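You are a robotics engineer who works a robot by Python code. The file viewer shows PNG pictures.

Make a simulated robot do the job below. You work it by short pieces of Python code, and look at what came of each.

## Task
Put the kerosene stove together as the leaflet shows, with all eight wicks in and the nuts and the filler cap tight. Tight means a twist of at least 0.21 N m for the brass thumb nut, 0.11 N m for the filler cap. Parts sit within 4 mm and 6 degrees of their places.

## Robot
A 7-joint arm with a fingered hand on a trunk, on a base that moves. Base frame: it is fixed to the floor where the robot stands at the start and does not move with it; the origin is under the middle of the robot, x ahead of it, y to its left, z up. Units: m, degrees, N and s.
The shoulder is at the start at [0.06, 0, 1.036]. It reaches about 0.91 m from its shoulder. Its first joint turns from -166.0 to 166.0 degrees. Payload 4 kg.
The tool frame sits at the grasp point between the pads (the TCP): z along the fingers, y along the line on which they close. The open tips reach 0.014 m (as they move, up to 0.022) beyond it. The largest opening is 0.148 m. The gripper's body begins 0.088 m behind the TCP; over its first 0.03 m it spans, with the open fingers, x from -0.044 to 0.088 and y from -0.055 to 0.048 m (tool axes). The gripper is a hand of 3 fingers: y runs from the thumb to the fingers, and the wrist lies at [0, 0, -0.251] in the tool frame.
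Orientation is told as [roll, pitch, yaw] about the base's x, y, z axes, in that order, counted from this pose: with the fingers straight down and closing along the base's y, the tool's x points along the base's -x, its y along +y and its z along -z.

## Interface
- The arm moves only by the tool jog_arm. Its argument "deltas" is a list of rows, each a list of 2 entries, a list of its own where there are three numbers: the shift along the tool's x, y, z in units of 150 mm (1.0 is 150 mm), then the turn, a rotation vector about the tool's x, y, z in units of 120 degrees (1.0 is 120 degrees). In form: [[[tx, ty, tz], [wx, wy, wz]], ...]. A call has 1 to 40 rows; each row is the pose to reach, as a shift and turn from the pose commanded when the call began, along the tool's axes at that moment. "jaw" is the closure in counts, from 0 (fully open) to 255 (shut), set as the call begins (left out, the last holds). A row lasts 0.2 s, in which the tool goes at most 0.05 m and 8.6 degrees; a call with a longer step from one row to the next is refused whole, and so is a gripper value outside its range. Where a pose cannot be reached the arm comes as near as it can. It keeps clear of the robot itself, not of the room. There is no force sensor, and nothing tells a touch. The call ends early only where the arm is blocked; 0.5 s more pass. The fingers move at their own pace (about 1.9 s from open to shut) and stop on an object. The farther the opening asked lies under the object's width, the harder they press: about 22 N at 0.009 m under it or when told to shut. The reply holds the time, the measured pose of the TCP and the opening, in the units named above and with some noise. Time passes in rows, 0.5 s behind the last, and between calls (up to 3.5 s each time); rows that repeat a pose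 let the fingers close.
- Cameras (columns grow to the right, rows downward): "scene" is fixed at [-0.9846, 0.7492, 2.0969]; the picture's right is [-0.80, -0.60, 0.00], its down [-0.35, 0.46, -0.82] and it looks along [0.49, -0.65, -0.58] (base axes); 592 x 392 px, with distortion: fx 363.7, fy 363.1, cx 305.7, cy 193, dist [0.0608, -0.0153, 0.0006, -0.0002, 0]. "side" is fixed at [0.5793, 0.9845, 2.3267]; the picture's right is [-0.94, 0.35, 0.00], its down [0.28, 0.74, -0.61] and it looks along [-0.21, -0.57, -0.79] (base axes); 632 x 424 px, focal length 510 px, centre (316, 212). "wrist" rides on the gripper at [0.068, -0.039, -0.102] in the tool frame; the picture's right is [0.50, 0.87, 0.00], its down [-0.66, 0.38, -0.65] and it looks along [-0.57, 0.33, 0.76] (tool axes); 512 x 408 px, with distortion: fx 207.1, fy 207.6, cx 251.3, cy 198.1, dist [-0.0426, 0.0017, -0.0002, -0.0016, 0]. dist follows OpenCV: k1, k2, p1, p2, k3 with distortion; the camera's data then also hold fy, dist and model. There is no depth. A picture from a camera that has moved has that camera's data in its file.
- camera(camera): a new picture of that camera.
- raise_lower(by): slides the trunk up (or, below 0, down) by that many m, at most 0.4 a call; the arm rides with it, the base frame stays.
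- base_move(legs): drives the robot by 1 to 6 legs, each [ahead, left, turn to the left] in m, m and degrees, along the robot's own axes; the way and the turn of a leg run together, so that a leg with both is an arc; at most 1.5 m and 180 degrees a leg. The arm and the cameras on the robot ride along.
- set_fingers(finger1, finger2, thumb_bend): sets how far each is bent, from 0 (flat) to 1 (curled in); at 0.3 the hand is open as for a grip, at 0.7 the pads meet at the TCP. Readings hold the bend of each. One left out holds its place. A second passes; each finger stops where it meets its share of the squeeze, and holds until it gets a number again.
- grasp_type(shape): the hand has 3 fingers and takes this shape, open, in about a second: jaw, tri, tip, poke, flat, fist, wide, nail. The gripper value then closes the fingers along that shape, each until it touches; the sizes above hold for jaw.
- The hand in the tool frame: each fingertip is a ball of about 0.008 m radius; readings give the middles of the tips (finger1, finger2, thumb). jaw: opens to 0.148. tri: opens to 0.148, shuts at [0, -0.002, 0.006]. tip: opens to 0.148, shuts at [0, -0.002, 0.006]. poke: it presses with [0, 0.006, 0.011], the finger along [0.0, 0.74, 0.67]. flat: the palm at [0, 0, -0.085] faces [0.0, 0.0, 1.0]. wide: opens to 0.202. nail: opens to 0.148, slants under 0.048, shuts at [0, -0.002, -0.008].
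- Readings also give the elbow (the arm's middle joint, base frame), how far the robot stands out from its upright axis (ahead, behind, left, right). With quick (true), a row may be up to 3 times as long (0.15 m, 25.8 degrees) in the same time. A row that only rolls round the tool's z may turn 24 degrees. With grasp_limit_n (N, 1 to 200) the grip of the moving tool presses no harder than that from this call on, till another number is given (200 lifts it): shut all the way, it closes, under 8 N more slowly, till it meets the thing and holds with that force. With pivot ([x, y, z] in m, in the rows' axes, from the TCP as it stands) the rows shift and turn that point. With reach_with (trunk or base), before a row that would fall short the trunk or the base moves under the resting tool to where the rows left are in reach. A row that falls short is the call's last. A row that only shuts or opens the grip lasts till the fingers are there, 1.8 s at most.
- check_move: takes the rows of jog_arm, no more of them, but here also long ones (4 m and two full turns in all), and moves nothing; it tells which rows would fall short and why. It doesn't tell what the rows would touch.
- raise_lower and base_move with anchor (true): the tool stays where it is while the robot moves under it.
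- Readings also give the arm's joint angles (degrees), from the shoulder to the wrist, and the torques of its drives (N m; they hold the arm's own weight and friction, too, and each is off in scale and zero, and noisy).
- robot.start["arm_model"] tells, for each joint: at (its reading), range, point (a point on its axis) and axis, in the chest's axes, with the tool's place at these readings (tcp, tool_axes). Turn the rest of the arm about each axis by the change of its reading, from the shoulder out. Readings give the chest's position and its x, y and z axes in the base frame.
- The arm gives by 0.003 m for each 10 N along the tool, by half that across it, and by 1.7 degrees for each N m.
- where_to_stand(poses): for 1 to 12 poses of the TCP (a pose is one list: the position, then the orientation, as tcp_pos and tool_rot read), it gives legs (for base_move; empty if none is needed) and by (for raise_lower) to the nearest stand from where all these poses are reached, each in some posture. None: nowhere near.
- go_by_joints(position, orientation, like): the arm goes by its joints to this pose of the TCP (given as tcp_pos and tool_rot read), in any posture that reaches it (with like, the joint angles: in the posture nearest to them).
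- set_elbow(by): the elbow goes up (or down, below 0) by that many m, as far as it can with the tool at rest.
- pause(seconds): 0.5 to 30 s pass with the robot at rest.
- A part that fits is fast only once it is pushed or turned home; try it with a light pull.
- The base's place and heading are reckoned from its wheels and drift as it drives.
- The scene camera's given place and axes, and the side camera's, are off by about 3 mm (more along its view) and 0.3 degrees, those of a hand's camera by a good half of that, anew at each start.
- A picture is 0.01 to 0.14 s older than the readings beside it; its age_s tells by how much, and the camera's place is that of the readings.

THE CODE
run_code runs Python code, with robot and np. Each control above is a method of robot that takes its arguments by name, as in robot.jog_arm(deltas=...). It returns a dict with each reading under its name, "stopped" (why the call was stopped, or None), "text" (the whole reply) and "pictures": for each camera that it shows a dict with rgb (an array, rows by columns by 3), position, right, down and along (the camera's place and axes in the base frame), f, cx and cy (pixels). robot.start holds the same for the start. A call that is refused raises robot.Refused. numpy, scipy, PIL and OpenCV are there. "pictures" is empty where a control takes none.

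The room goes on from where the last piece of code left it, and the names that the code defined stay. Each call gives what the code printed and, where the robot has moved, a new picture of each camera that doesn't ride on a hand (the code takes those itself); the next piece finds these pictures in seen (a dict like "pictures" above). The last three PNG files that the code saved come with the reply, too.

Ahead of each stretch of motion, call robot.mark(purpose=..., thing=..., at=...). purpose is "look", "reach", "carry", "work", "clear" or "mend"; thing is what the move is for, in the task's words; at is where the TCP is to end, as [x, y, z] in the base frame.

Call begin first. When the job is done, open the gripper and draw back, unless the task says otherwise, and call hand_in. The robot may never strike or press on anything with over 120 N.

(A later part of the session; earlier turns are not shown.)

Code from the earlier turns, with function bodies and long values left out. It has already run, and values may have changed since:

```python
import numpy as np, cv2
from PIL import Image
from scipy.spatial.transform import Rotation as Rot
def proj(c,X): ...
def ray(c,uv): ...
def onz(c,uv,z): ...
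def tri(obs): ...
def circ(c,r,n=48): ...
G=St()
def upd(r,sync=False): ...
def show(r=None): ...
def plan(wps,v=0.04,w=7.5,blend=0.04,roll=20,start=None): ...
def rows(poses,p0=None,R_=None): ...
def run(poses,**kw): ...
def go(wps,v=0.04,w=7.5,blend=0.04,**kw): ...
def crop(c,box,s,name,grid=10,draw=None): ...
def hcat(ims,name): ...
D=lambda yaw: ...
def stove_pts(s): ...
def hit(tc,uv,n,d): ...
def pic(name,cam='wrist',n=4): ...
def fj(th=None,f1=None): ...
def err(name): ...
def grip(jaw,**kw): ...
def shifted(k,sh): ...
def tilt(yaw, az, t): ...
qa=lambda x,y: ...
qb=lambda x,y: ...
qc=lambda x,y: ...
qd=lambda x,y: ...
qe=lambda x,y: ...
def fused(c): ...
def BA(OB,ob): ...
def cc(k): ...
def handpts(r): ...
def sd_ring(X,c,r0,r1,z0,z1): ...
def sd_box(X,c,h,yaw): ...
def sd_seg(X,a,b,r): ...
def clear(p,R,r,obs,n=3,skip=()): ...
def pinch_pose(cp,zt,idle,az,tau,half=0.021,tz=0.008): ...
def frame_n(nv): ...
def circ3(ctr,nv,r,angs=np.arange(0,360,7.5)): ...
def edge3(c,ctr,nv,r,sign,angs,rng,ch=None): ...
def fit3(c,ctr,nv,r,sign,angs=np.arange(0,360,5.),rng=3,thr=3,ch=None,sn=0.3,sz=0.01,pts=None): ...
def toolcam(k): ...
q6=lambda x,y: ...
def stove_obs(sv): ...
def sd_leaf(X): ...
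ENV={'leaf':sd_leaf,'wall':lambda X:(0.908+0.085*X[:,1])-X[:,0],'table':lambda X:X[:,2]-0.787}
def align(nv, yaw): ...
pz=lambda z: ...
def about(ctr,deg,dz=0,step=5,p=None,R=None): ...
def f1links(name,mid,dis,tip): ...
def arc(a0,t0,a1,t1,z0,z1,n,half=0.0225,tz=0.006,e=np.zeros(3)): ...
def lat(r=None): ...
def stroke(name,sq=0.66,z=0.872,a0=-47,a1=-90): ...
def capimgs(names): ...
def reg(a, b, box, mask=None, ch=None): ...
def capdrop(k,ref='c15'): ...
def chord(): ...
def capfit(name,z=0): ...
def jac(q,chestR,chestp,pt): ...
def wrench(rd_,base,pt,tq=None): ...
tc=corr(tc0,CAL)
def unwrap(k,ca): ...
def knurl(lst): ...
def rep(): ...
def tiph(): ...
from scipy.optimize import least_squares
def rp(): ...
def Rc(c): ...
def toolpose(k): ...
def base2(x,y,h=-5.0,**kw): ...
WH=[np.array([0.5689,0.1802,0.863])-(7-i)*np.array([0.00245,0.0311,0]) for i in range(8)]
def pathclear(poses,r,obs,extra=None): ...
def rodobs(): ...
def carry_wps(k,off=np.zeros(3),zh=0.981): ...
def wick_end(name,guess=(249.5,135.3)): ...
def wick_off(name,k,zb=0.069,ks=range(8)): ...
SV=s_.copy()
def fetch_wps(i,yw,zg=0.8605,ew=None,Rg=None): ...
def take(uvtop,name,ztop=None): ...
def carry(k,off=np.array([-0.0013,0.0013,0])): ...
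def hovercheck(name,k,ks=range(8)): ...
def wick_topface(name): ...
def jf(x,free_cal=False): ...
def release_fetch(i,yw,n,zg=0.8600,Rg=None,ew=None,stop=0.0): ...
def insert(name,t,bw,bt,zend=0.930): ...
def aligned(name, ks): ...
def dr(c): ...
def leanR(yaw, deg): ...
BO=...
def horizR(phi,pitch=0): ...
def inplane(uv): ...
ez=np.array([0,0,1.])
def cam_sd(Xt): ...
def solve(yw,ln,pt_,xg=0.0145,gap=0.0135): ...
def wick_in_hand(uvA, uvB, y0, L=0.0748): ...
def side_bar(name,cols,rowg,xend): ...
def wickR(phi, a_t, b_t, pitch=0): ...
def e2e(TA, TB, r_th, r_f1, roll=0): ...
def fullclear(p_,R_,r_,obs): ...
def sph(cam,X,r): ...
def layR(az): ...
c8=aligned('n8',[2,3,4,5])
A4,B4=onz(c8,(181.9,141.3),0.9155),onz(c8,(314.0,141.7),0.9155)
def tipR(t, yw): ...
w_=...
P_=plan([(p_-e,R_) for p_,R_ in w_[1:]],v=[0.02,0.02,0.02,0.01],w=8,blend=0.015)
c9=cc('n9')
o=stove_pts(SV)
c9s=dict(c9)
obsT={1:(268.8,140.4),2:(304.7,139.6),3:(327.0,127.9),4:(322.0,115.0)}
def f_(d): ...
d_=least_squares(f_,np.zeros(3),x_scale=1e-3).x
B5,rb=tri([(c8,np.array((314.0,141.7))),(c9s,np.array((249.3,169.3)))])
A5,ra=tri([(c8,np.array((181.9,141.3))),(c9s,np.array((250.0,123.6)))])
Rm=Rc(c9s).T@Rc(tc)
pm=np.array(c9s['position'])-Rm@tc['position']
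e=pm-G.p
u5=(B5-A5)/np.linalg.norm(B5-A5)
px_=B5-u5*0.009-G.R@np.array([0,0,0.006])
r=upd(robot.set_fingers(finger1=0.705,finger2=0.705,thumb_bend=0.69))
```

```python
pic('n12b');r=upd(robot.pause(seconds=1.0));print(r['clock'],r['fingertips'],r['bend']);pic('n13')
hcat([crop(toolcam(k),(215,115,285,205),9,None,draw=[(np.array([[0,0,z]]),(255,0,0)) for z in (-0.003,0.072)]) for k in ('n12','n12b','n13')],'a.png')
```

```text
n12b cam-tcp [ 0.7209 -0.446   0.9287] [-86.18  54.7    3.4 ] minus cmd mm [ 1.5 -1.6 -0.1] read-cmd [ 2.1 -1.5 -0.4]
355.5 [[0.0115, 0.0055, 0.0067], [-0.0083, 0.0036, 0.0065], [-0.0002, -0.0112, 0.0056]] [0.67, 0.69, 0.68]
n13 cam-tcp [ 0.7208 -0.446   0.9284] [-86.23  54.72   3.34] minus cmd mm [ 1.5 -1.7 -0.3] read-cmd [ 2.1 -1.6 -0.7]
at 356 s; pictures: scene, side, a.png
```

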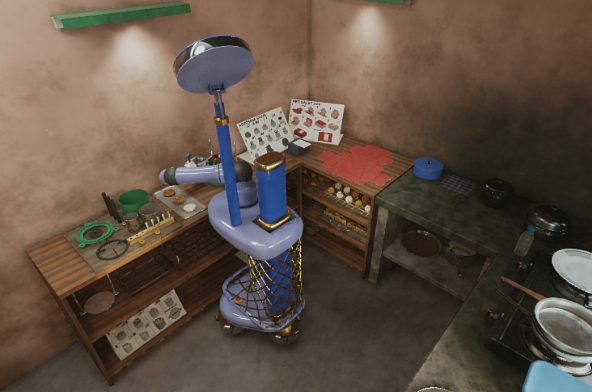

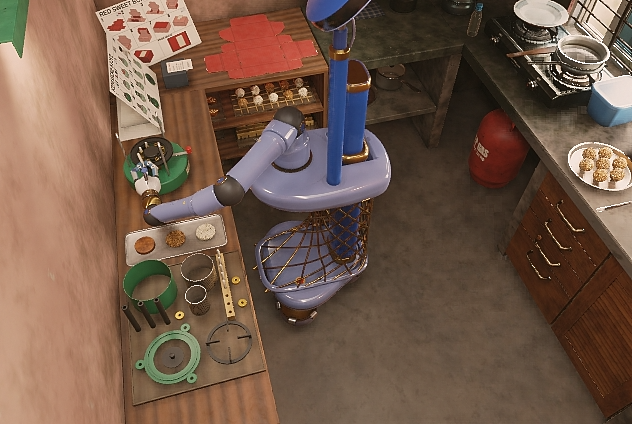

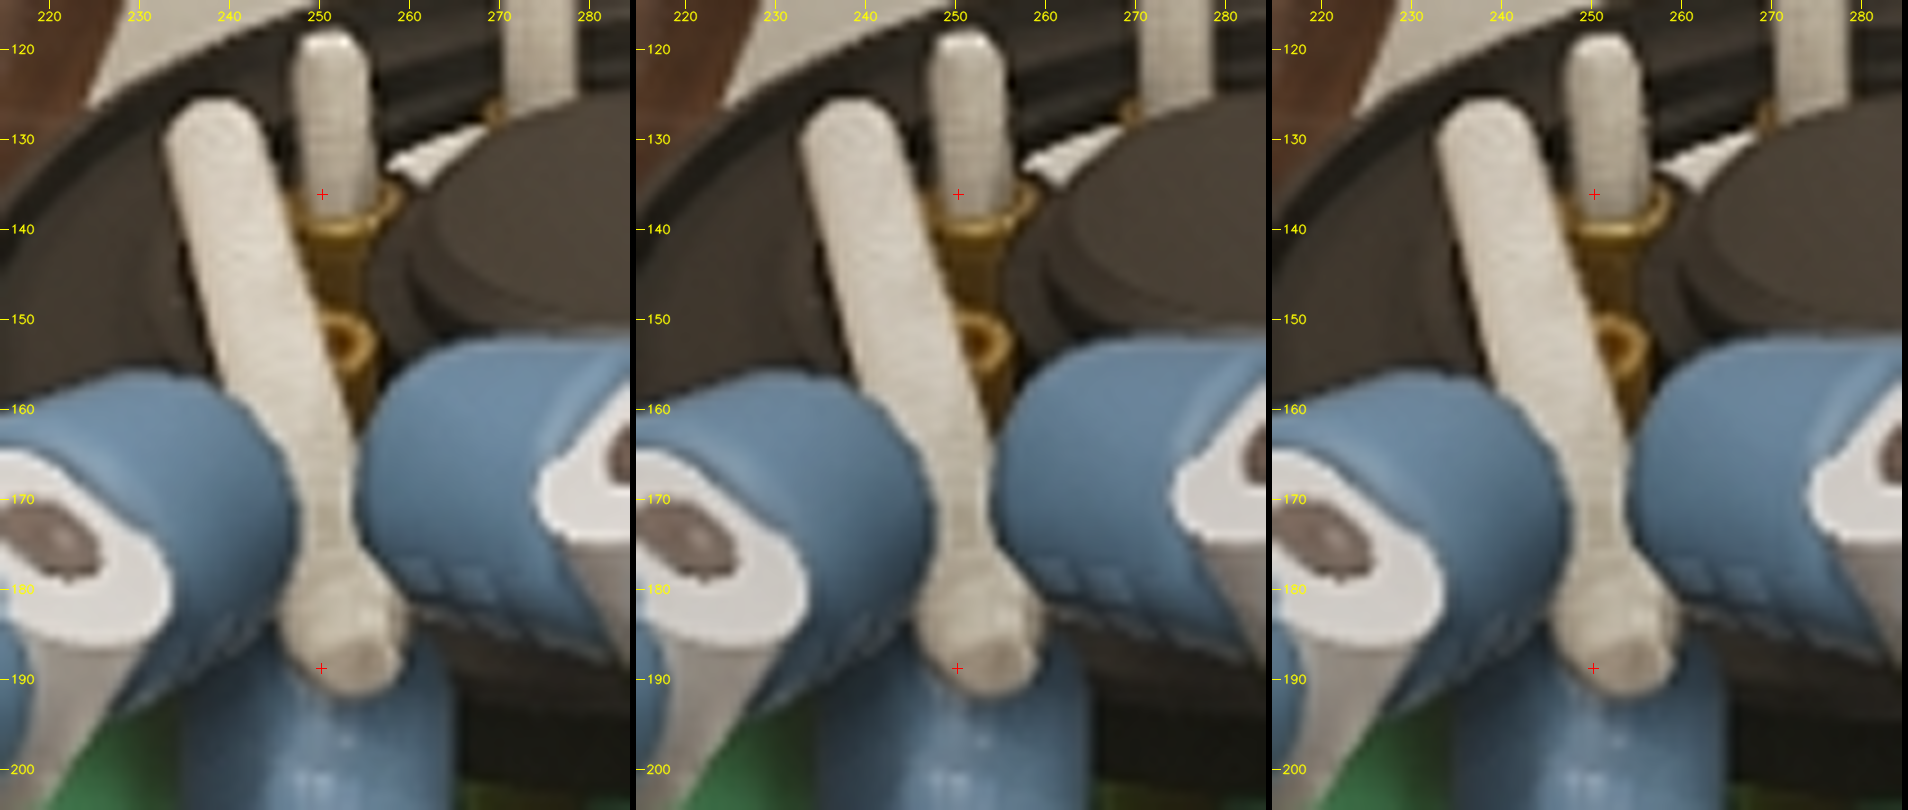

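```python
def wick_axis(uvT,uvB,zt=-0.003,L=0.075):
    T_=hit(tc,uvT,ez,zt);rb_=ray(tc,uvB)[0];C=tc['position']
    b=(C-T_)@rb_;s=-b+np.sqrt(b*b-((C-T_)@(C-T_)-L*L));return T_,C+rb_*s
T_t,B_t=wick_axis((253.8,188.0),(237.8,128.3));d_t=(B_t-T_t)/0.075
print((T_t*1e3).round(1),(B_t*1e3).round(1),np.degrees(np.arccos(d_t[2])),((T_t+d_t*(0.006-T_t[2])/d_t[2])*1e3).round(1))
def uprightR(yw,d):
    R0_=D(yw);v=R0_@d;ax=np.cross(v,[0,0,-1.]);s=np.linalg.norm(ax)
    return Rot.from_rotvec(ax/s*np.arcsin(s)).as_matrix()@R0_
t0=o['t0']
for yw in (-30,-45,-60,-75,-90,-105):
    R_=uprightR(yw,d_t);res=[]
    for dep in (-0.006,0.02,0.04):
        p_=t0-[0,0,dep]-R_@B_t;res.append(fullclear(p_,R_,0.013,BO))
    print(yw,[(r_[0][0],r_[1]) for r_ in res])
```

```text
[ 1.6  1.6 -3. ] [  1.3 -13.2  70.5] 11.365544562418192 [ 1.5 -0.2  6. ]
-30 [((4.9, 'rodB', 'f2-p'), np.float64(48.6)), ((4.4, 'rodB', 'f2-p'), np.float64(24.8)), ((4.4, 'rodB', 'f2-p'), np.float64(12.7))]
-45 [((4.1, 'rodB', 'f2-p'), np.float64(51.9)), ((3.5, 'rodB', 'f2-p'), np.float64(28.9)), ((3.5, 'rodB', 'f2-p'), np.float64(17.5))]
-60 [((10.9, 'rodB', 'f2-p'), np.float64(54.9)), ((10.5, 'rodB', 'f2-p'), np.float64(32.6)), ((6.3, 'boss', 'th-d'), np.float64(21.8))]
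-75 [((21.0, 'rodB', 'f2-m'), np.float64(47.4)), ((20.7, 'rodB', 'f2-p'), np.float64(24.5)), ((6.0, 'boss', 'th-d'), np.float64(10.8))]
-90 [((31.2, 'rodB', 'f2-m'), np.float64(42.9)), ((19.0, 'rodL', 'cam'), np.float64(19.0)), ((3.3, 'rodL', 'cam'), np.float64(4.4))]
-105 [((39.3, 'rodB', 'f2-m'), np.float64(49.9)), ((24.4, 'w7', 'f2-d'), np.float64(31.9)), ((6.5, 'boss', 'th-d'), np.float64(26.7))]
at 356 s; pictures: none, as the robot has not moved
```

```python
Ru=uprightR(-68,d_t);e=np.array([0.002,-0.0015,0])
pu_=t0+[0,0,0.006]-Ru@B_t
w_=[(G.p+[0,0.005,0.035],G.R),(np.array([0.718,-0.455,1.0]),tipR(60,15)),(np.array([0.712,-0.495,1.02]),tipR(25,-35)),(pu_-e+[0,0,0.03],Ru),(pu_-e,Ru)]
P_=plan(w_,v=[0.02,0.02,0.02,0.02,0.01],w=8,blend=0.015)
WH4=(np.array([T_t+(B_t-T_t)*t for t in np.linspace(0.04,0.95,12)]),0.004)
cl=pathclear(P_[:-1],0.013,{**BO,**ENV},WH4);print(len(P_),cl,min(fullclear(p_,R_,0.013,BO)[1] for p_,R_ in P_))
txt=robot.check_move(deltas=rows(P_))['text'];print(txt)
assert cl[0]>5 and 'every row' in txt
robot.mark(purpose='carry',thing='wick 3',at=list(t0+[0,0,0.03]))
run(P_);show();pic('n14',n=8);c=aligned('n14',[1,2,3,4,5])
hcat([crop(c,(222,112,272,200),10,None,grid=5,draw=[(circ(t0,0.005),(0,255,255)),(circ(t0,0.007),(0,255,255))]),crop(c,(120,0,380,220),4,None,grid=20)],'a.png')
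```

```text
25 (8.2, 'olip', 'f2-d', array([ 0.719, -0.444,  0.934])) 49.4
every row is in reach
fingertips at the last pose, as now bent (base frame): [[0.727, -0.515, 0.977], [0.732, -0.533, 0.977], [0.715, -0.531, 0.976]]
t 361.0 tcp [0.7257, -0.529, 0.9842] [11.4, 0.0, -68.1] w 0.0045 bend [0.67, 0.69, 0.68] 
  q [-1.8, 48.9, -44.4, 78.8, 47.4, 63.7, -78.8] tq [-1.18, -11.08, -3.22, -3.71, 0.19, -0.07, -0.08] base [0.1431, -0.27, -4.9] cz 1.1279 stop None
n14 cam-tcp [ 0.7245 -0.5289  0.983 ] [ 11.43  -0.05 -68.06] minus cmd mm [ 2.3 -2.6  0.5] read-cmd [ 3.5 -2.7  1.6]
n14 shift [ 1.66 -0.21  0.41] yaw -0.15
at 361 s; pictures: scene, side, a.png
```

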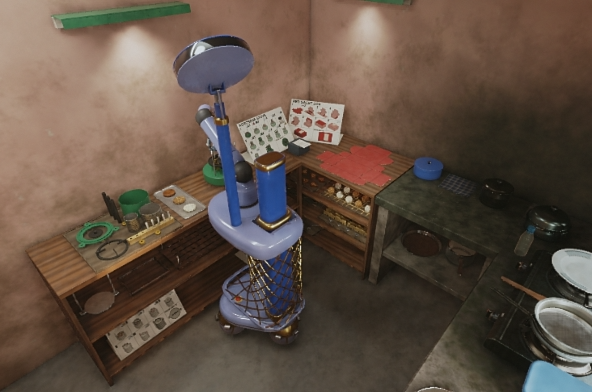

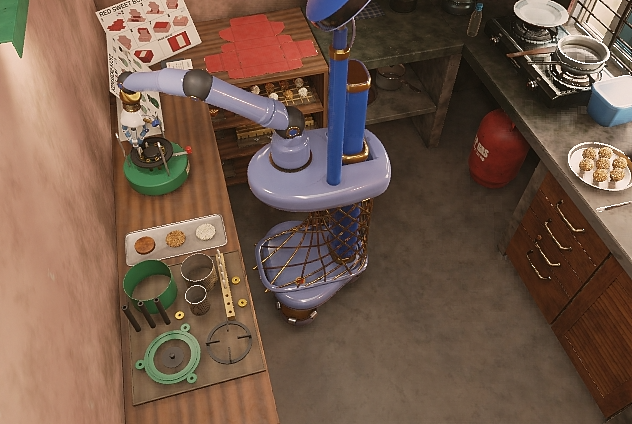

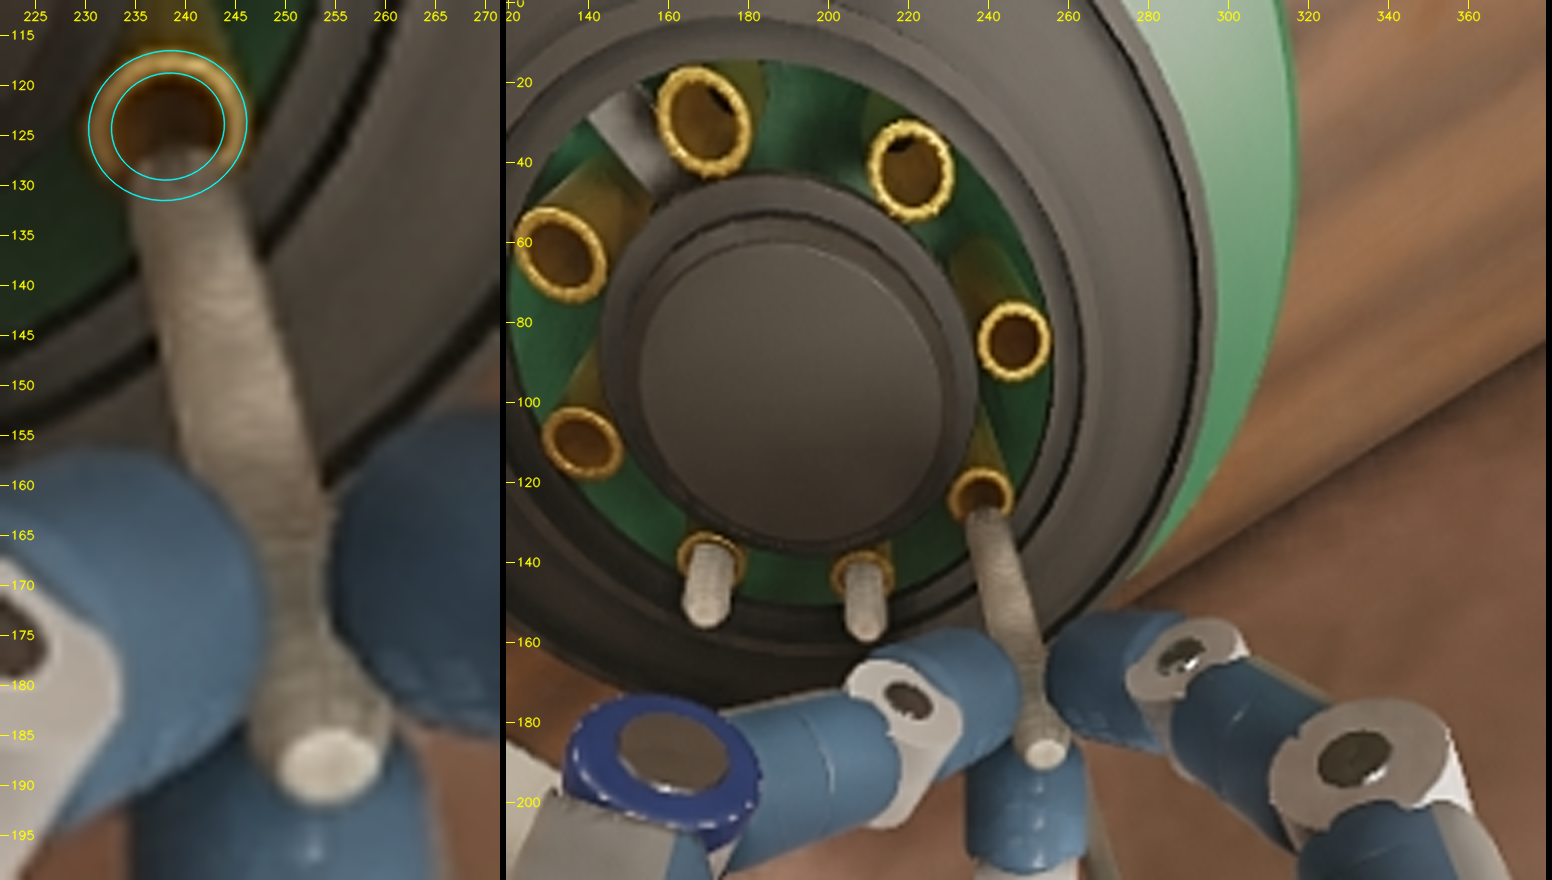

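```python
T_t,B_t=wick_axis((254.3,188.0),(239.4,128.9))
Rm=Rc(c).T@Rc(tc);pm=np.array(c['position'])-Rm@tc['position'];bw=pm+Rm@B_t;tw=pm+Rm@T_t
print(((t0-bw)*1e3).round(1),((t0-tw)*1e3).round(1))
d1=(t0-bw)*[1,1,0];p0=G.p.copy();h=bw[2]-t0[2]
go([(p0+d1+[0,0,-0.001],G.R),(p0+d1+[0,0,-h-0.008],G.R)],v=[0.001,0.003],blend=0.0005)
pic('n15',n=8);c=aligned('n15',[1,2,3,4,5])
crop(c,(222,112,272,200),10,'a.png',grid=5,draw=[(circ(t0,0.005),(0,255,255)),(circ(t0,0.007),(0,255,255))])
```

```text
[-0.7  0.5 -6.7] [  0.6   0.7 -81.7]
n15 cam-tcp [ 0.7232 -0.5274  0.9684] [ 11.46  -0.09 -67.96] minus cmd mm [ 1.7 -1.7  0.6] read-cmd [ 1.8 -2.2 -0.2]
n15 shift [0.34 0.38 0.08] yaw -0.14
at 363 s; pictures: scene, side, a.png
```

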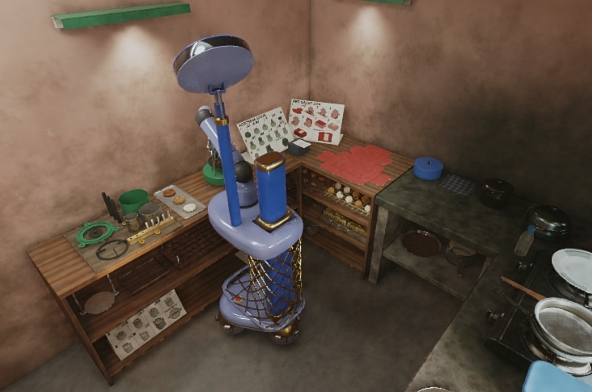

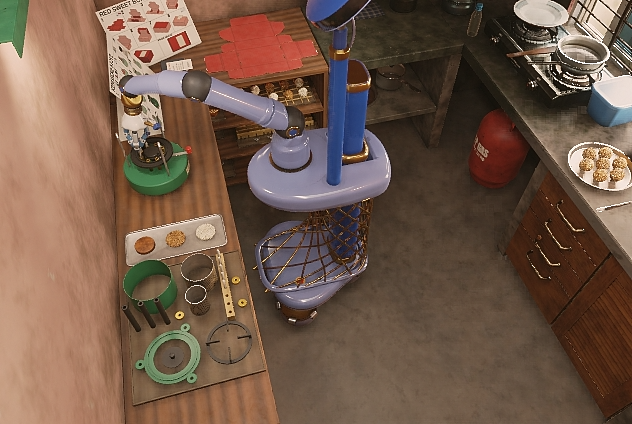

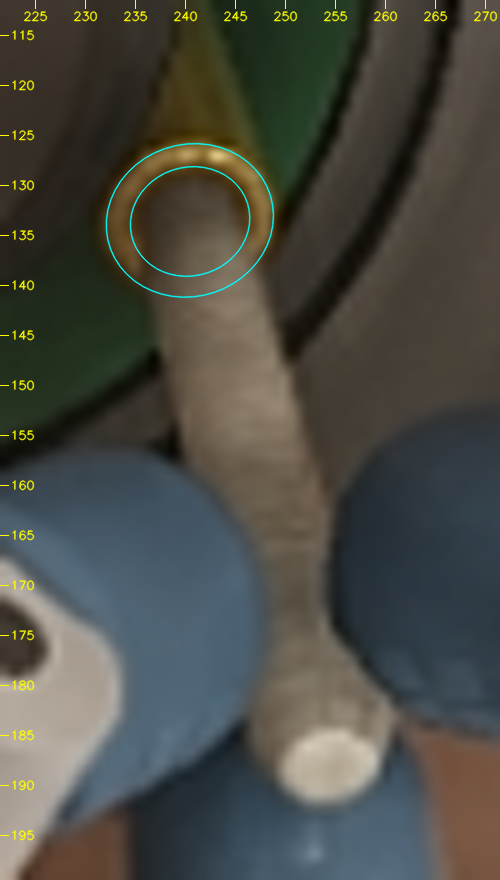

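```python
go([(G.p+[0.0008,0,-0.030],G.R)],v=0.008)
pic('n16')
robot.mark(purpose='clear',thing='wick 3',at=list(G.p))
r=upd(robot.set_fingers(finger1=0.65,finger2=0.65,thumb_bend=0.65));pic('n17');c=aligned('n17',[1,2,3,4,5])
a=crop(c,(215,135,285,215),8,None,grid=5,draw=[(circ(t0,0.007),(0,255,255)),((t0+[0,0,0.02])[None],(255,0,0))])
OS=np.array([0.6316,0.0176,0.879]);IS=np.array([0.6576,0.1126,0.874])
ims=[a]
for k in ('w5b','w6b'):
    ims.append(crop(cc(k),(150,230,340,335),3.6,None,draw=[(circ(OS,0.053),(255,0,0)),(circ(IS,0.033),(0,255,0))]))
hcat(ims,'a.png')
```

```text
n16 cam-tcp [ 0.7231 -0.5272  0.9377] [ 11.42  -0.04 -67.9 ] minus cmd mm [ 0.8 -1.4 -0.1] read-cmd [ 1.9 -2.1 -1. ]
n17 cam-tcp [ 0.7232 -0.5273  0.9379] [ 11.42  -0.06 -67.91] minus cmd mm [ 0.9 -1.6  0. ] read-cmd [ 2.  -2.2 -0.9]
n17 shift [-0.16  0.36 -0.6 ] yaw -0.09
at 365 s; pictures: scene, side, a.png
```

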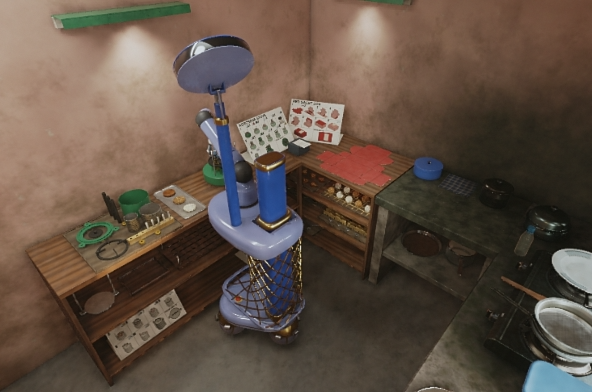

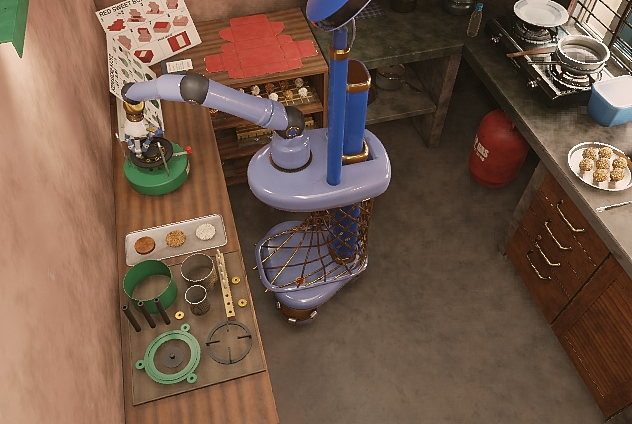

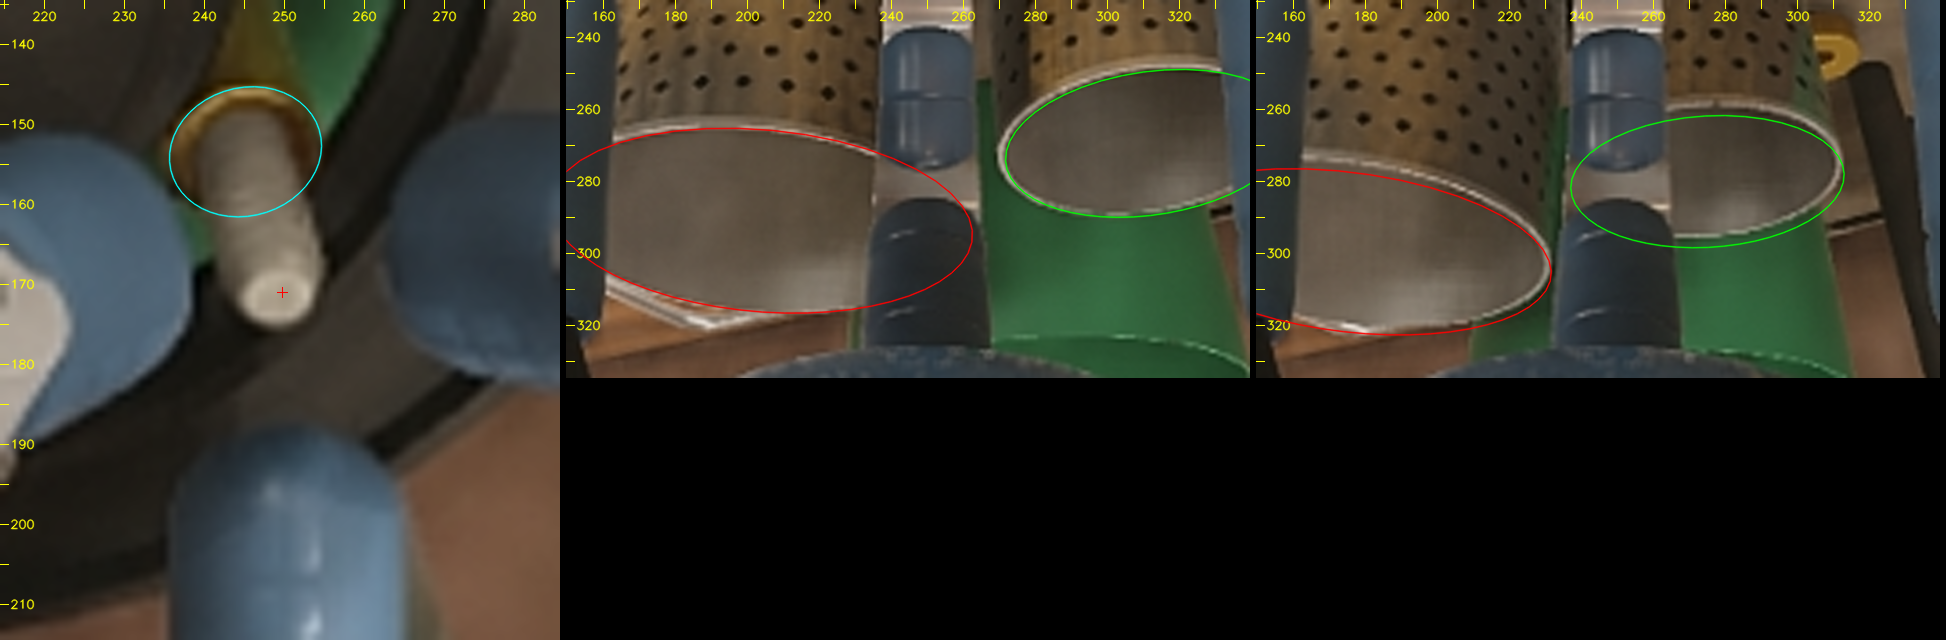

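```python
OS=np.array([0.6312,0.0176,0.878]);IS=np.array([0.6572,0.1126,0.8728])
def rackobs(left):
    O={'outer':lambda X:sd_ring(X,OS,0.0515,0.0535,0.79,OS[2]),'inner':lambda X:sd_ring(X,IS,0.031,0.0335,0.79,IS[2])}
    for j in left: O['wick%d'%j]=(lambda q:lambda X:sd_seg(X,[q[0],q[1],0.8],[q[0],q[1],0.859],0.0042))(WH[j])
    return O
def graspR(yw,az,ln): return Rot.from_rotvec(np.array([-np.sin(np.radians(az)),np.cos(np.radians(az)),0])*np.radians(ln)).as_matrix()@D(yw)
def scan(i,left,leans=(0,5,10),ro=0.0165,zt=0.8555):
    O=rackobs(left);res=[]
    for ln in leans:
        best=None
        for az in ((180,) if ln==0 else (120,150,180,210,240)):
            for yw in range(-170,-45,4):
                R_=graspR(yw,az,ln);p_=np.r_[WH[i][:2],zt]-R_@[0,0,0.006]
                cl=min(clear(p_+[0,0,dz],R_,r_,O,n=1)[0] for dz,r_ in((0,0.011),(0,ro),(0.012,ro)))
                if best is None or cl[0]>best[0][0]: best=(cl,yw,az,ln)
        res.append(best)
    return res
for i,left in ((4,[0,1,2,3]),(3,[0,1,2]),(2,[0,1]),(1,[0]),(0,[]),(2,[]),(3,[]),(1,[2]),(0,[1]),(2,[3]),(2,[1,3]),(3,[4])):
    print(i,left,scan(i,left))
```

```text
4 [0, 1, 2, 3] [((6.5, 'wick3', 'f2-d'), -162, 180, 0), ((8.3, 'outer', 'f1-m'), -166, 120, 5), ((9.6, 'outer', 'f1-m'), -170, 150, 10)]
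3 [0, 1, 2] [((-0.7, 'wick2', 'f2-d'), -106, 180, 0), ((0.4, 'wick2', 'f2-d'), -106, 120, 5), ((1.6, 'wick2', 'f2-d'), -106, 120, 10)]
2 [0, 1] [((0.7, 'outer', 'f2-m'), -94, 180, 0), ((2.7, 'outer', 'f2-m'), -94, 180, 5), ((3.5, 'outer', 'f2-m'), -94, 150, 10)]
1 [0] [((5.9, 'outer', 'f1-m'), -74, 180, 0), ((8.0, 'outer', 'f1-m'), -74, 180, 5), ((9.8, 'outer', 'f1-m'), -74, 180, 10)]
0 [] [((20.4, 'outer', 'f2-m'), -54, 180, 0), ((22.7, 'outer', 'f2-m'), -54, 240, 5), ((24.6, 'outer', 'f2-m'), -54, 240, 10)]
2 [] [((0.7, 'outer', 'f2-m'), -94, 180, 0), ((2.7, 'outer', 'f2-m'), -94, 180, 5), ((4.4, 'outer', 'f2-m'), -94, 180, 10)]
3 [] [((7.5, 'outer', 'f1-m'), -118, 180, 0), ((9.5, 'outer', 'f1-m'), -118, 150, 5), ((11.2, 'outer', 'f1-m'), -118, 150, 10)]
1 [2] [((-1.0, 'wick2', 'f1-d'), -82, 180, 0), ((0.8, 'outer', 'f1-m'), -86, 210, 5), ((1.7, 'wick2', 'f1-d'), -86, 210, 10)]
0 [1] [((6.2, 'wick1', 'th-d'), -150, 180, 0), ((7.7, 'outer', 'f1-m'), -146, 210, 5), ((8.9, 'outer', 'f1-m'), -142, 210, 10)]
2 [3] [((0.7, 'outer', 'f2-m'), -94, 180, 0), ((2.7, 'outer', 'f2-m'), -94, 180, 5), ((4.3, 'outer', 'f2-d'), -94, 210, 10)]
2 [1, 3] [((0.7, 'outer', 'f2-m'), -94, 180, 0), ((2.7, 'outer', 'f2-m'), -94, 180, 5), ((3.2, 'outer', 'f1-m'), -98, 120, 10)]
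3 [4] [((7.5, 'outer', 'f1-m'), -118, 180, 0), ((9.5, 'outer', 'f1-m'), -118, 150, 5), ((11.2, 'outer', 'f1-m'), -118, 150, 10)]
at 365 s; pictures: none, as the robot has not moved
```

```python
robot.mark(purpose='reach',thing='wick 4',at=list(WH[4]))
Rg=D(-43);g=np.r_[WH[4][:2],0.8605];print(min(clear(g+[0,0,dz],Rg,r_,rackobs([0,1,2,3]),n=1)[0] for dz,r_ in((0,0.011),(0,0.0165),(0.012,0.0165))))
w_=[(G.p+[-0.002,0,0.06],G.R),(np.array([0.70,-0.49,1.06]),D(-66)),(np.array([0.66,-0.36,1.06]),D(-62))]
P_=plan(w_,v=[0.025,0.04,0.045],blend=0.03);cl=pathclear(P_,0.018,rodobs());print(cl);assert cl[0]>3
run(P_)
upd(robot.grasp_type(shape='jaw'))
EW=np.array([0.0019,-0.0021,0.0])
w_=[(g-EW+[0,-0.02,0.11],Rg),(g-EW+[0,0,0.03],Rg)]
go(w_,v=[0.045,0.025],blend=0.035,jaw=225,grasp_limit_n=10);print(G.last['fingertips'],G.last['shape'])
pic('w4a');c=cc('w4a');print(err('w4a'))
crop(c,(170,90,330,220),7,'a.png',draw=[(w[None],(255,0,0)) for w in WH[:5]]+[((w*[1,1,0]+[0,0,0.816])[None],(0,0,255)) for w in WH])
```

```text
(6.4, 'outer', 'f2-m')
(15.4, 'rodB', 'f2-p', array([ 0.722, -0.526,  0.944]))
[[0.0137, 0.0085, 0.0065], [-0.0143, 0.0079, 0.0053], [0.0007, -0.0168, 0.0062]] jaw
w4a cam-tcp [0.5607 0.0875 0.8888] [  0.22  -0.26 -43.1 ] minus cmd mm [ 1.1 -1.5 -1.7] read-cmd [ 2.  -0.8 -0.1]
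[ 0.0016 -0.0012 -0.0009]
at 372 s; pictures: scene, side, a.png
```

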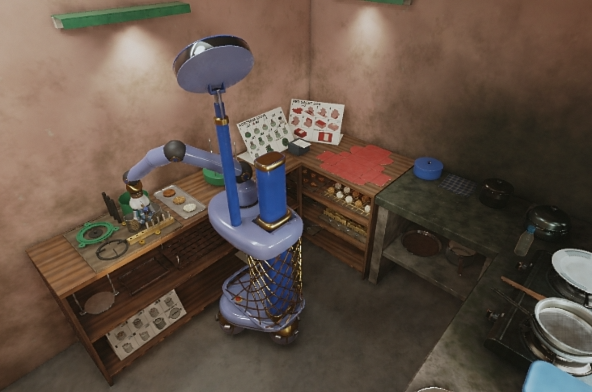

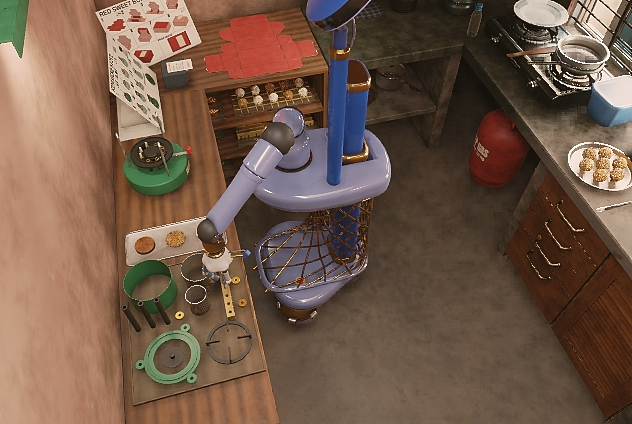

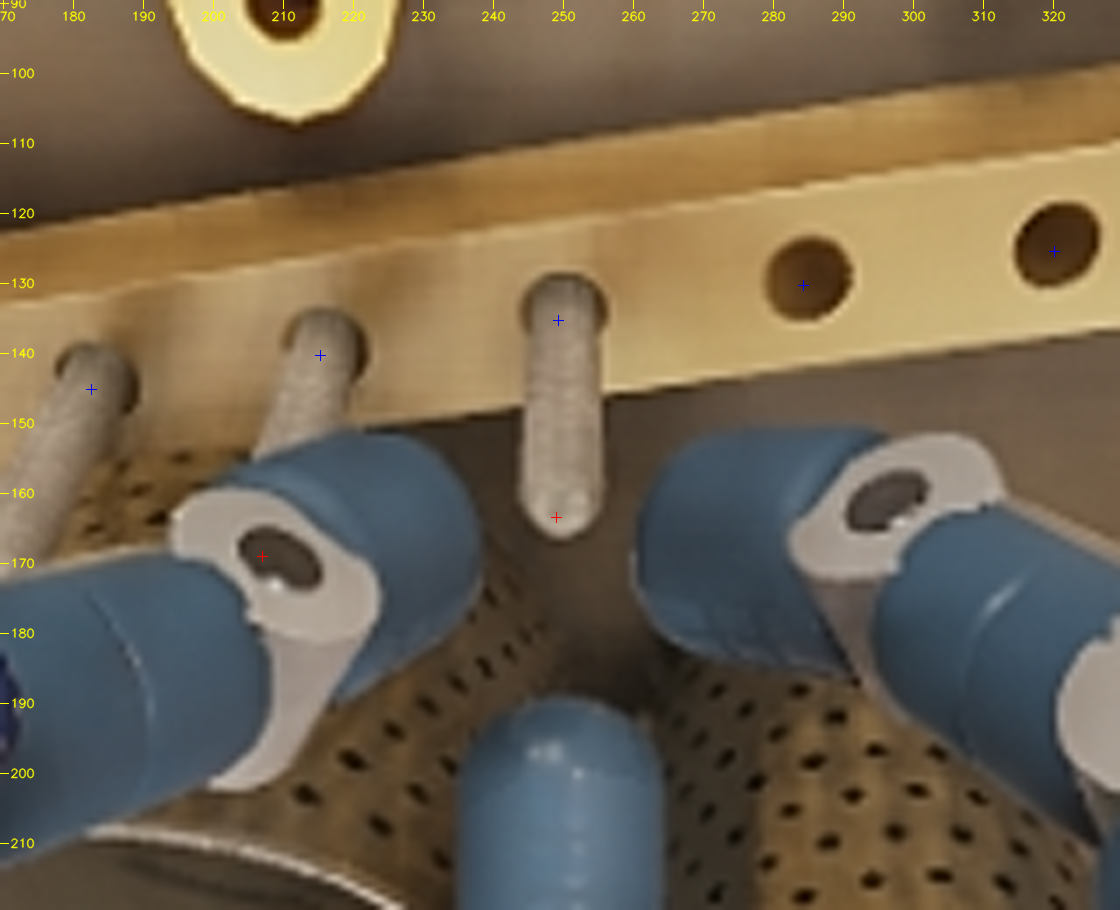

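```python
def pickdown(name,i,uvhole,zt=0.854):
    c=cc(name);w=onz(c,uvhole,0.816);p_,R_=toolpose(name);print('wick',w,'model',WH[i])
    tg=np.r_[w[:2],zt]-G.R@[0,0,0.006];d=tg-p_;print('move mm',(d*1e3).round(1));q=G.p+d
    go([(q+[0,0,0.014],G.R),(q,G.R)],v=[0.01,0.007],blend=0.006)
    n2=name[:-1]+'b';pic(n2);print(wick_topface(n2))
    return crop(toolcam(n2),(215,125,285,205),6,None,draw=[(np.array([[0,0,-0.003]]),(255,0,0))])
def hover2(name,k,ks,zt=-0.003,guess=(249.5,135.3)):
    pic(name,n=6);c=aligned(name,ks);Rm=Rc(c).T@Rc(tc);pm=np.array(c['position'])-Rm@tc['position']
    uvB,kk,wd=wick_end(name,guess);uvT=wick_topface(name)
    T_,B_=wick_axis(uvT,uvB,zt);t=stove_pts(SV)['t%d'%k];bw=pm+Rm@B_;tw=pm+Rm@T_
    print('px',uvT.round(1),uvB.round(1),'tube-end',((t-bw)*1e3).round(1),'top-end',((tw-bw)*1e3).round(1))
    im=crop(c,(228,115,272,200),9,None,grid=5,draw=[(circ(t,0.005),(0,255,255)),(circ(t,0.007),(0,255,255)),(circ(bw,0.0027),(255,0,0)),(tw[None],(255,0,0))])
    return dict(t=t,bw=bw,tw=tw,pm=pm,im=im,c=c)
a=pickdown('w4a',4,(250.0,134.4))
uv=wick_topface('w4b')
if abs(uv[0]-250.3)<3 and abs(uv[1]-188.5)<4:
    grip(255);pic('w4c')
    b=crop(toolcam('w4c'),(215,125,285,205),6,None)
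    carry(5,off=np.array([-0.0013,0.0021,0]))
    H=hover2('w4e',5,[1,2,3,4]);hcat([a,b,H['im']],'a.png')
else: Image.fromarray(a).save('a.png')
```

```text
wick [0.5609 0.0877 0.816 ] model [0.5615 0.0869 0.863 ]
move mm [ -0.3  -0.1 -29.6]
w4b cam-tcp [0.5626 0.087  0.8597] [  0.28  -0.28 -43.05] minus cmd mm [ 3.3 -1.9 -1.2] read-cmd [ 2.9 -1.8  0.7]
[250. 187.]
w 0.0043 [0.69, 0.69, 0.68] [[0.0086, 0.0067, 0.0059], [-0.0076, 0.0041, 0.0056], [0.0, -0.0105, 0.0061]]
w4c cam-tcp [0.5627 0.087  0.8599] [  0.3   -0.27 -43.06] minus cmd mm [ 3.3 -1.8 -1. ] read-cmd [ 2.9 -1.7  0.9]
24 (28.4, 'rodR', 'th-m', array([ 0.661, -0.574,  0.986]))
w4e cam-tcp [ 0.663  -0.5748  0.982 ] [  0.12  -0.22 -90.07] minus cmd mm [ 1.8 -1.3  1. ] read-cmd [ 1.6 -0.5 -0.3]
w4e shift [0.81 1.31 0.89] yaw -0.05
px [250.9 188.7] [248.1 137.3] tube-end [ 1.3  2.3 -3.7] top-end [ 1.3  2.5 74.9]
at 380 s; pictures: scene, side, a.png
```

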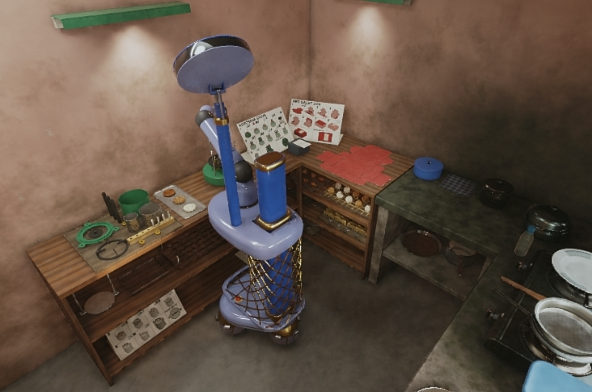

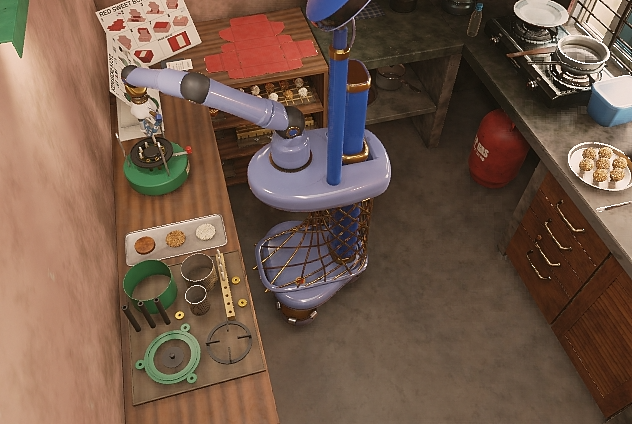

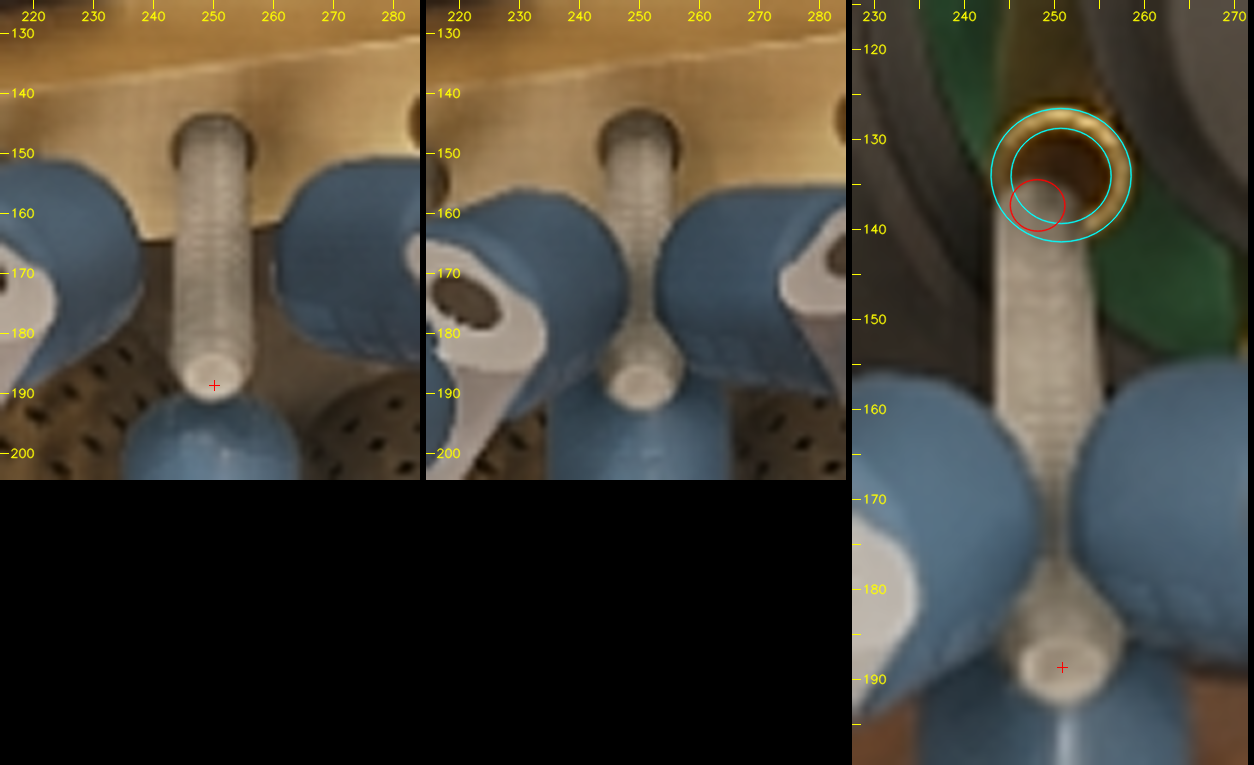

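```python
def centre(H,lift=0.001):
    v=(H['bw']-H['tw']);v/=np.linalg.norm(v);ax=np.cross(v,[0,0,-1.]);s=np.linalg.norm(ax)
    Q=Rot.from_rotvec(ax/s*np.arcsin(s)).as_matrix() if np.degrees(s)>1.2 else np.eye(3)
    arm=H['bw']-H['pm'];d=(H['t']-H['bw'])*[1,1,0]+arm-Q@arm+[0,0,lift]
    print('tilt',np.degrees(s).round(1),'move',(d*1e3).round(1))
    go([(G.p+d,Q@G.R)],v=0.003,w=2)
centre(H)
H=hover2('w4f',5,[1,2,3,4],zt=-0.0025);Image.fromarray(H['im']).save('a.png')
print(fullclear(np.r_[H['pm'][:2],0.942],G.R,0.017,rodobs()))
```

```text
tilt 2.1 move [ 0.1 -0.   1. ]
w4f cam-tcp [ 0.6617 -0.5762  0.9836] [  1.16   1.42 -90.19] minus cmd mm [ 0.4 -2.6  1.5] read-cmd [1.4 0.2 0.3]
w4f shift [-0.08  0.87  1.54] yaw -0.1
px [251.1 188.8] [248.3 137.6] tube-end [-0.5  0.5 -4.1] top-end [-0.1  0.3 75. ]
([(6.4, 'rodR', 'body'), (51.9, 'rodL', 'cam'), (74.7, 'rodB', 'body')], np.float64(3.3))
at 381 s; pictures: scene, side, a.png
```

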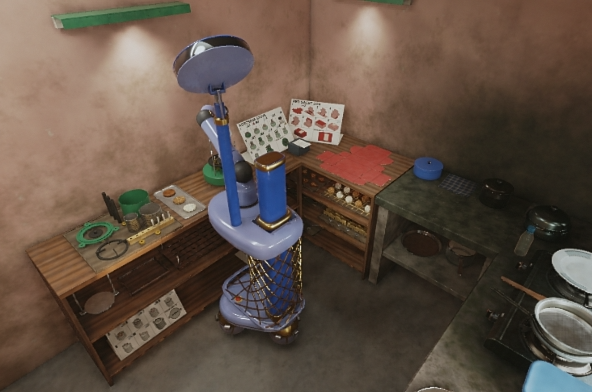

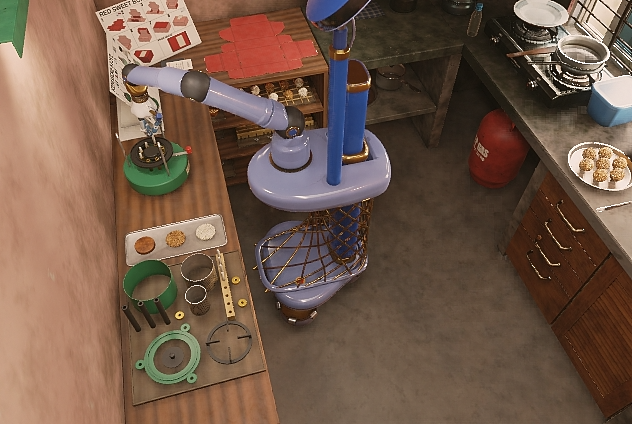

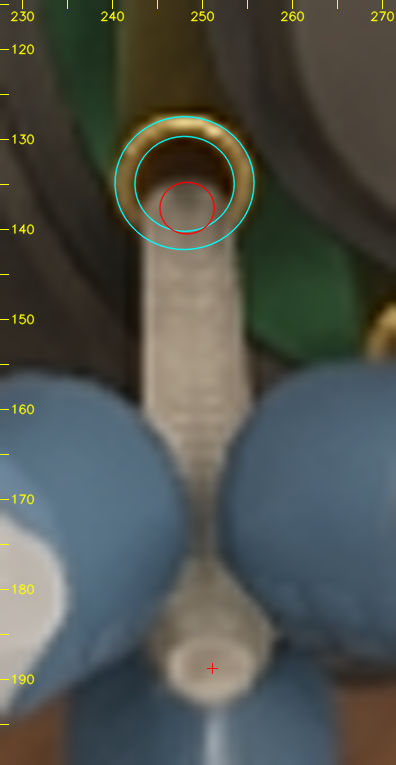

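```python
def enter(H,name,zend):
    uv0=wick_topface(name);d=(H['t']-H['bw']);p0=G.p.copy();dl=d*[0.7,0.7,0]
    go([(p0+dl+[0,0,-0.001],G.R),(p0+dl+[0,0,d[2]-0.007],G.R)],v=[0.0015,0.003],blend=0.0005)
    n2=name[:-1]+'g';pic(n2);uv1=wick_topface(n2);print('top moved px',(uv1-uv0).round(1))
    im=crop(toolcam(n2),(228,115,272,200),9,None,grid=5)
    ok=np.linalg.norm(uv1-uv0)<1.3
    if ok:
        go([(np.r_[G.p[:2],zend],G.R)],v=0.009)
        n3=name[:-1]+'h';pic(n3);uv2=wick_topface(n3);print('top moved px',(uv2-uv0).round(1));ok=np.linalg.norm(uv2-uv0)<2
        im2=crop(toolcam(n3),(228,115,272,200),9,None,grid=5)
        return ok,[im,im2]
    return ok,[im]
def release_hover(i,Rg,n,h=0.03,zt=0.8555):
    robot.mark(purpose='reach',thing='wick %d'%n,at=list(WH[i]))
    g=np.r_[WH[i][:2],zt]-Rg@[0,0,0.006]-EW
    w_=[(np.r_[G.p[:2],1.065],G.R),(np.array([0.655,-0.36,1.065]),D(-90)),(g+[0,-0.02,0.11],Rg),(g+[0,0,h],Rg)]
    P_=plan(w_,v=[0.035,0.048,0.048,0.025],blend=0.035);cl=pathclear(P_,0.017,rodobs());print(len(P_),cl);assert cl[0]>2.5
    run([(G.p.copy(),G.R.copy())]+P_,jaw=226)
    nm='w%da'%i;pic(nm);c=cc(nm);print(err(nm))
    return crop(c,(170,90,330,240),6,None,draw=[(w[None],(255,0,0)) for w in WH[:4]]+[((w*[1,1,0]+[0,0,0.816])[None],(0,0,255)) for w in WH]+[(circ(OS,0.0525,96),(0,255,0))])
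ok,ims=enter(H,'w4f',0.943)
if ok: ims.append(release_hover(2,graspR(-94,180,5),5,h=0.035))
hcat(ims,'a.png')
```

```text
w4g cam-tcp [ 0.6629 -0.5747  0.9708] [  1.12   1.63 -90.12] minus cmd mm [ 1.9 -1.5 -0.2] read-cmd [ 1.6 -1.8 -0.4]
top moved px [-0.   0.2]
w4h cam-tcp [ 0.662  -0.5752  0.9435] [  0.98   1.61 -90.16] minus cmd mm [ 1.  -2.   0.5] read-cmd [ 1.8 -0.5  0.4]
top moved px [0.1 0. ]
20 (14.0, 'rodR', 'body', array([ 0.661, -0.573,  0.952]))
w2a cam-tcp [0.556  0.0259 0.8955] [  5.04   0.37 -93.78] minus cmd mm [ 1.8 -0.9 -1. ] read-cmd [ 0.8 -2.3 -0.7]
[ 0.0013 -0.0016 -0.0008]
at 390 s; pictures: scene, side, a.png
```

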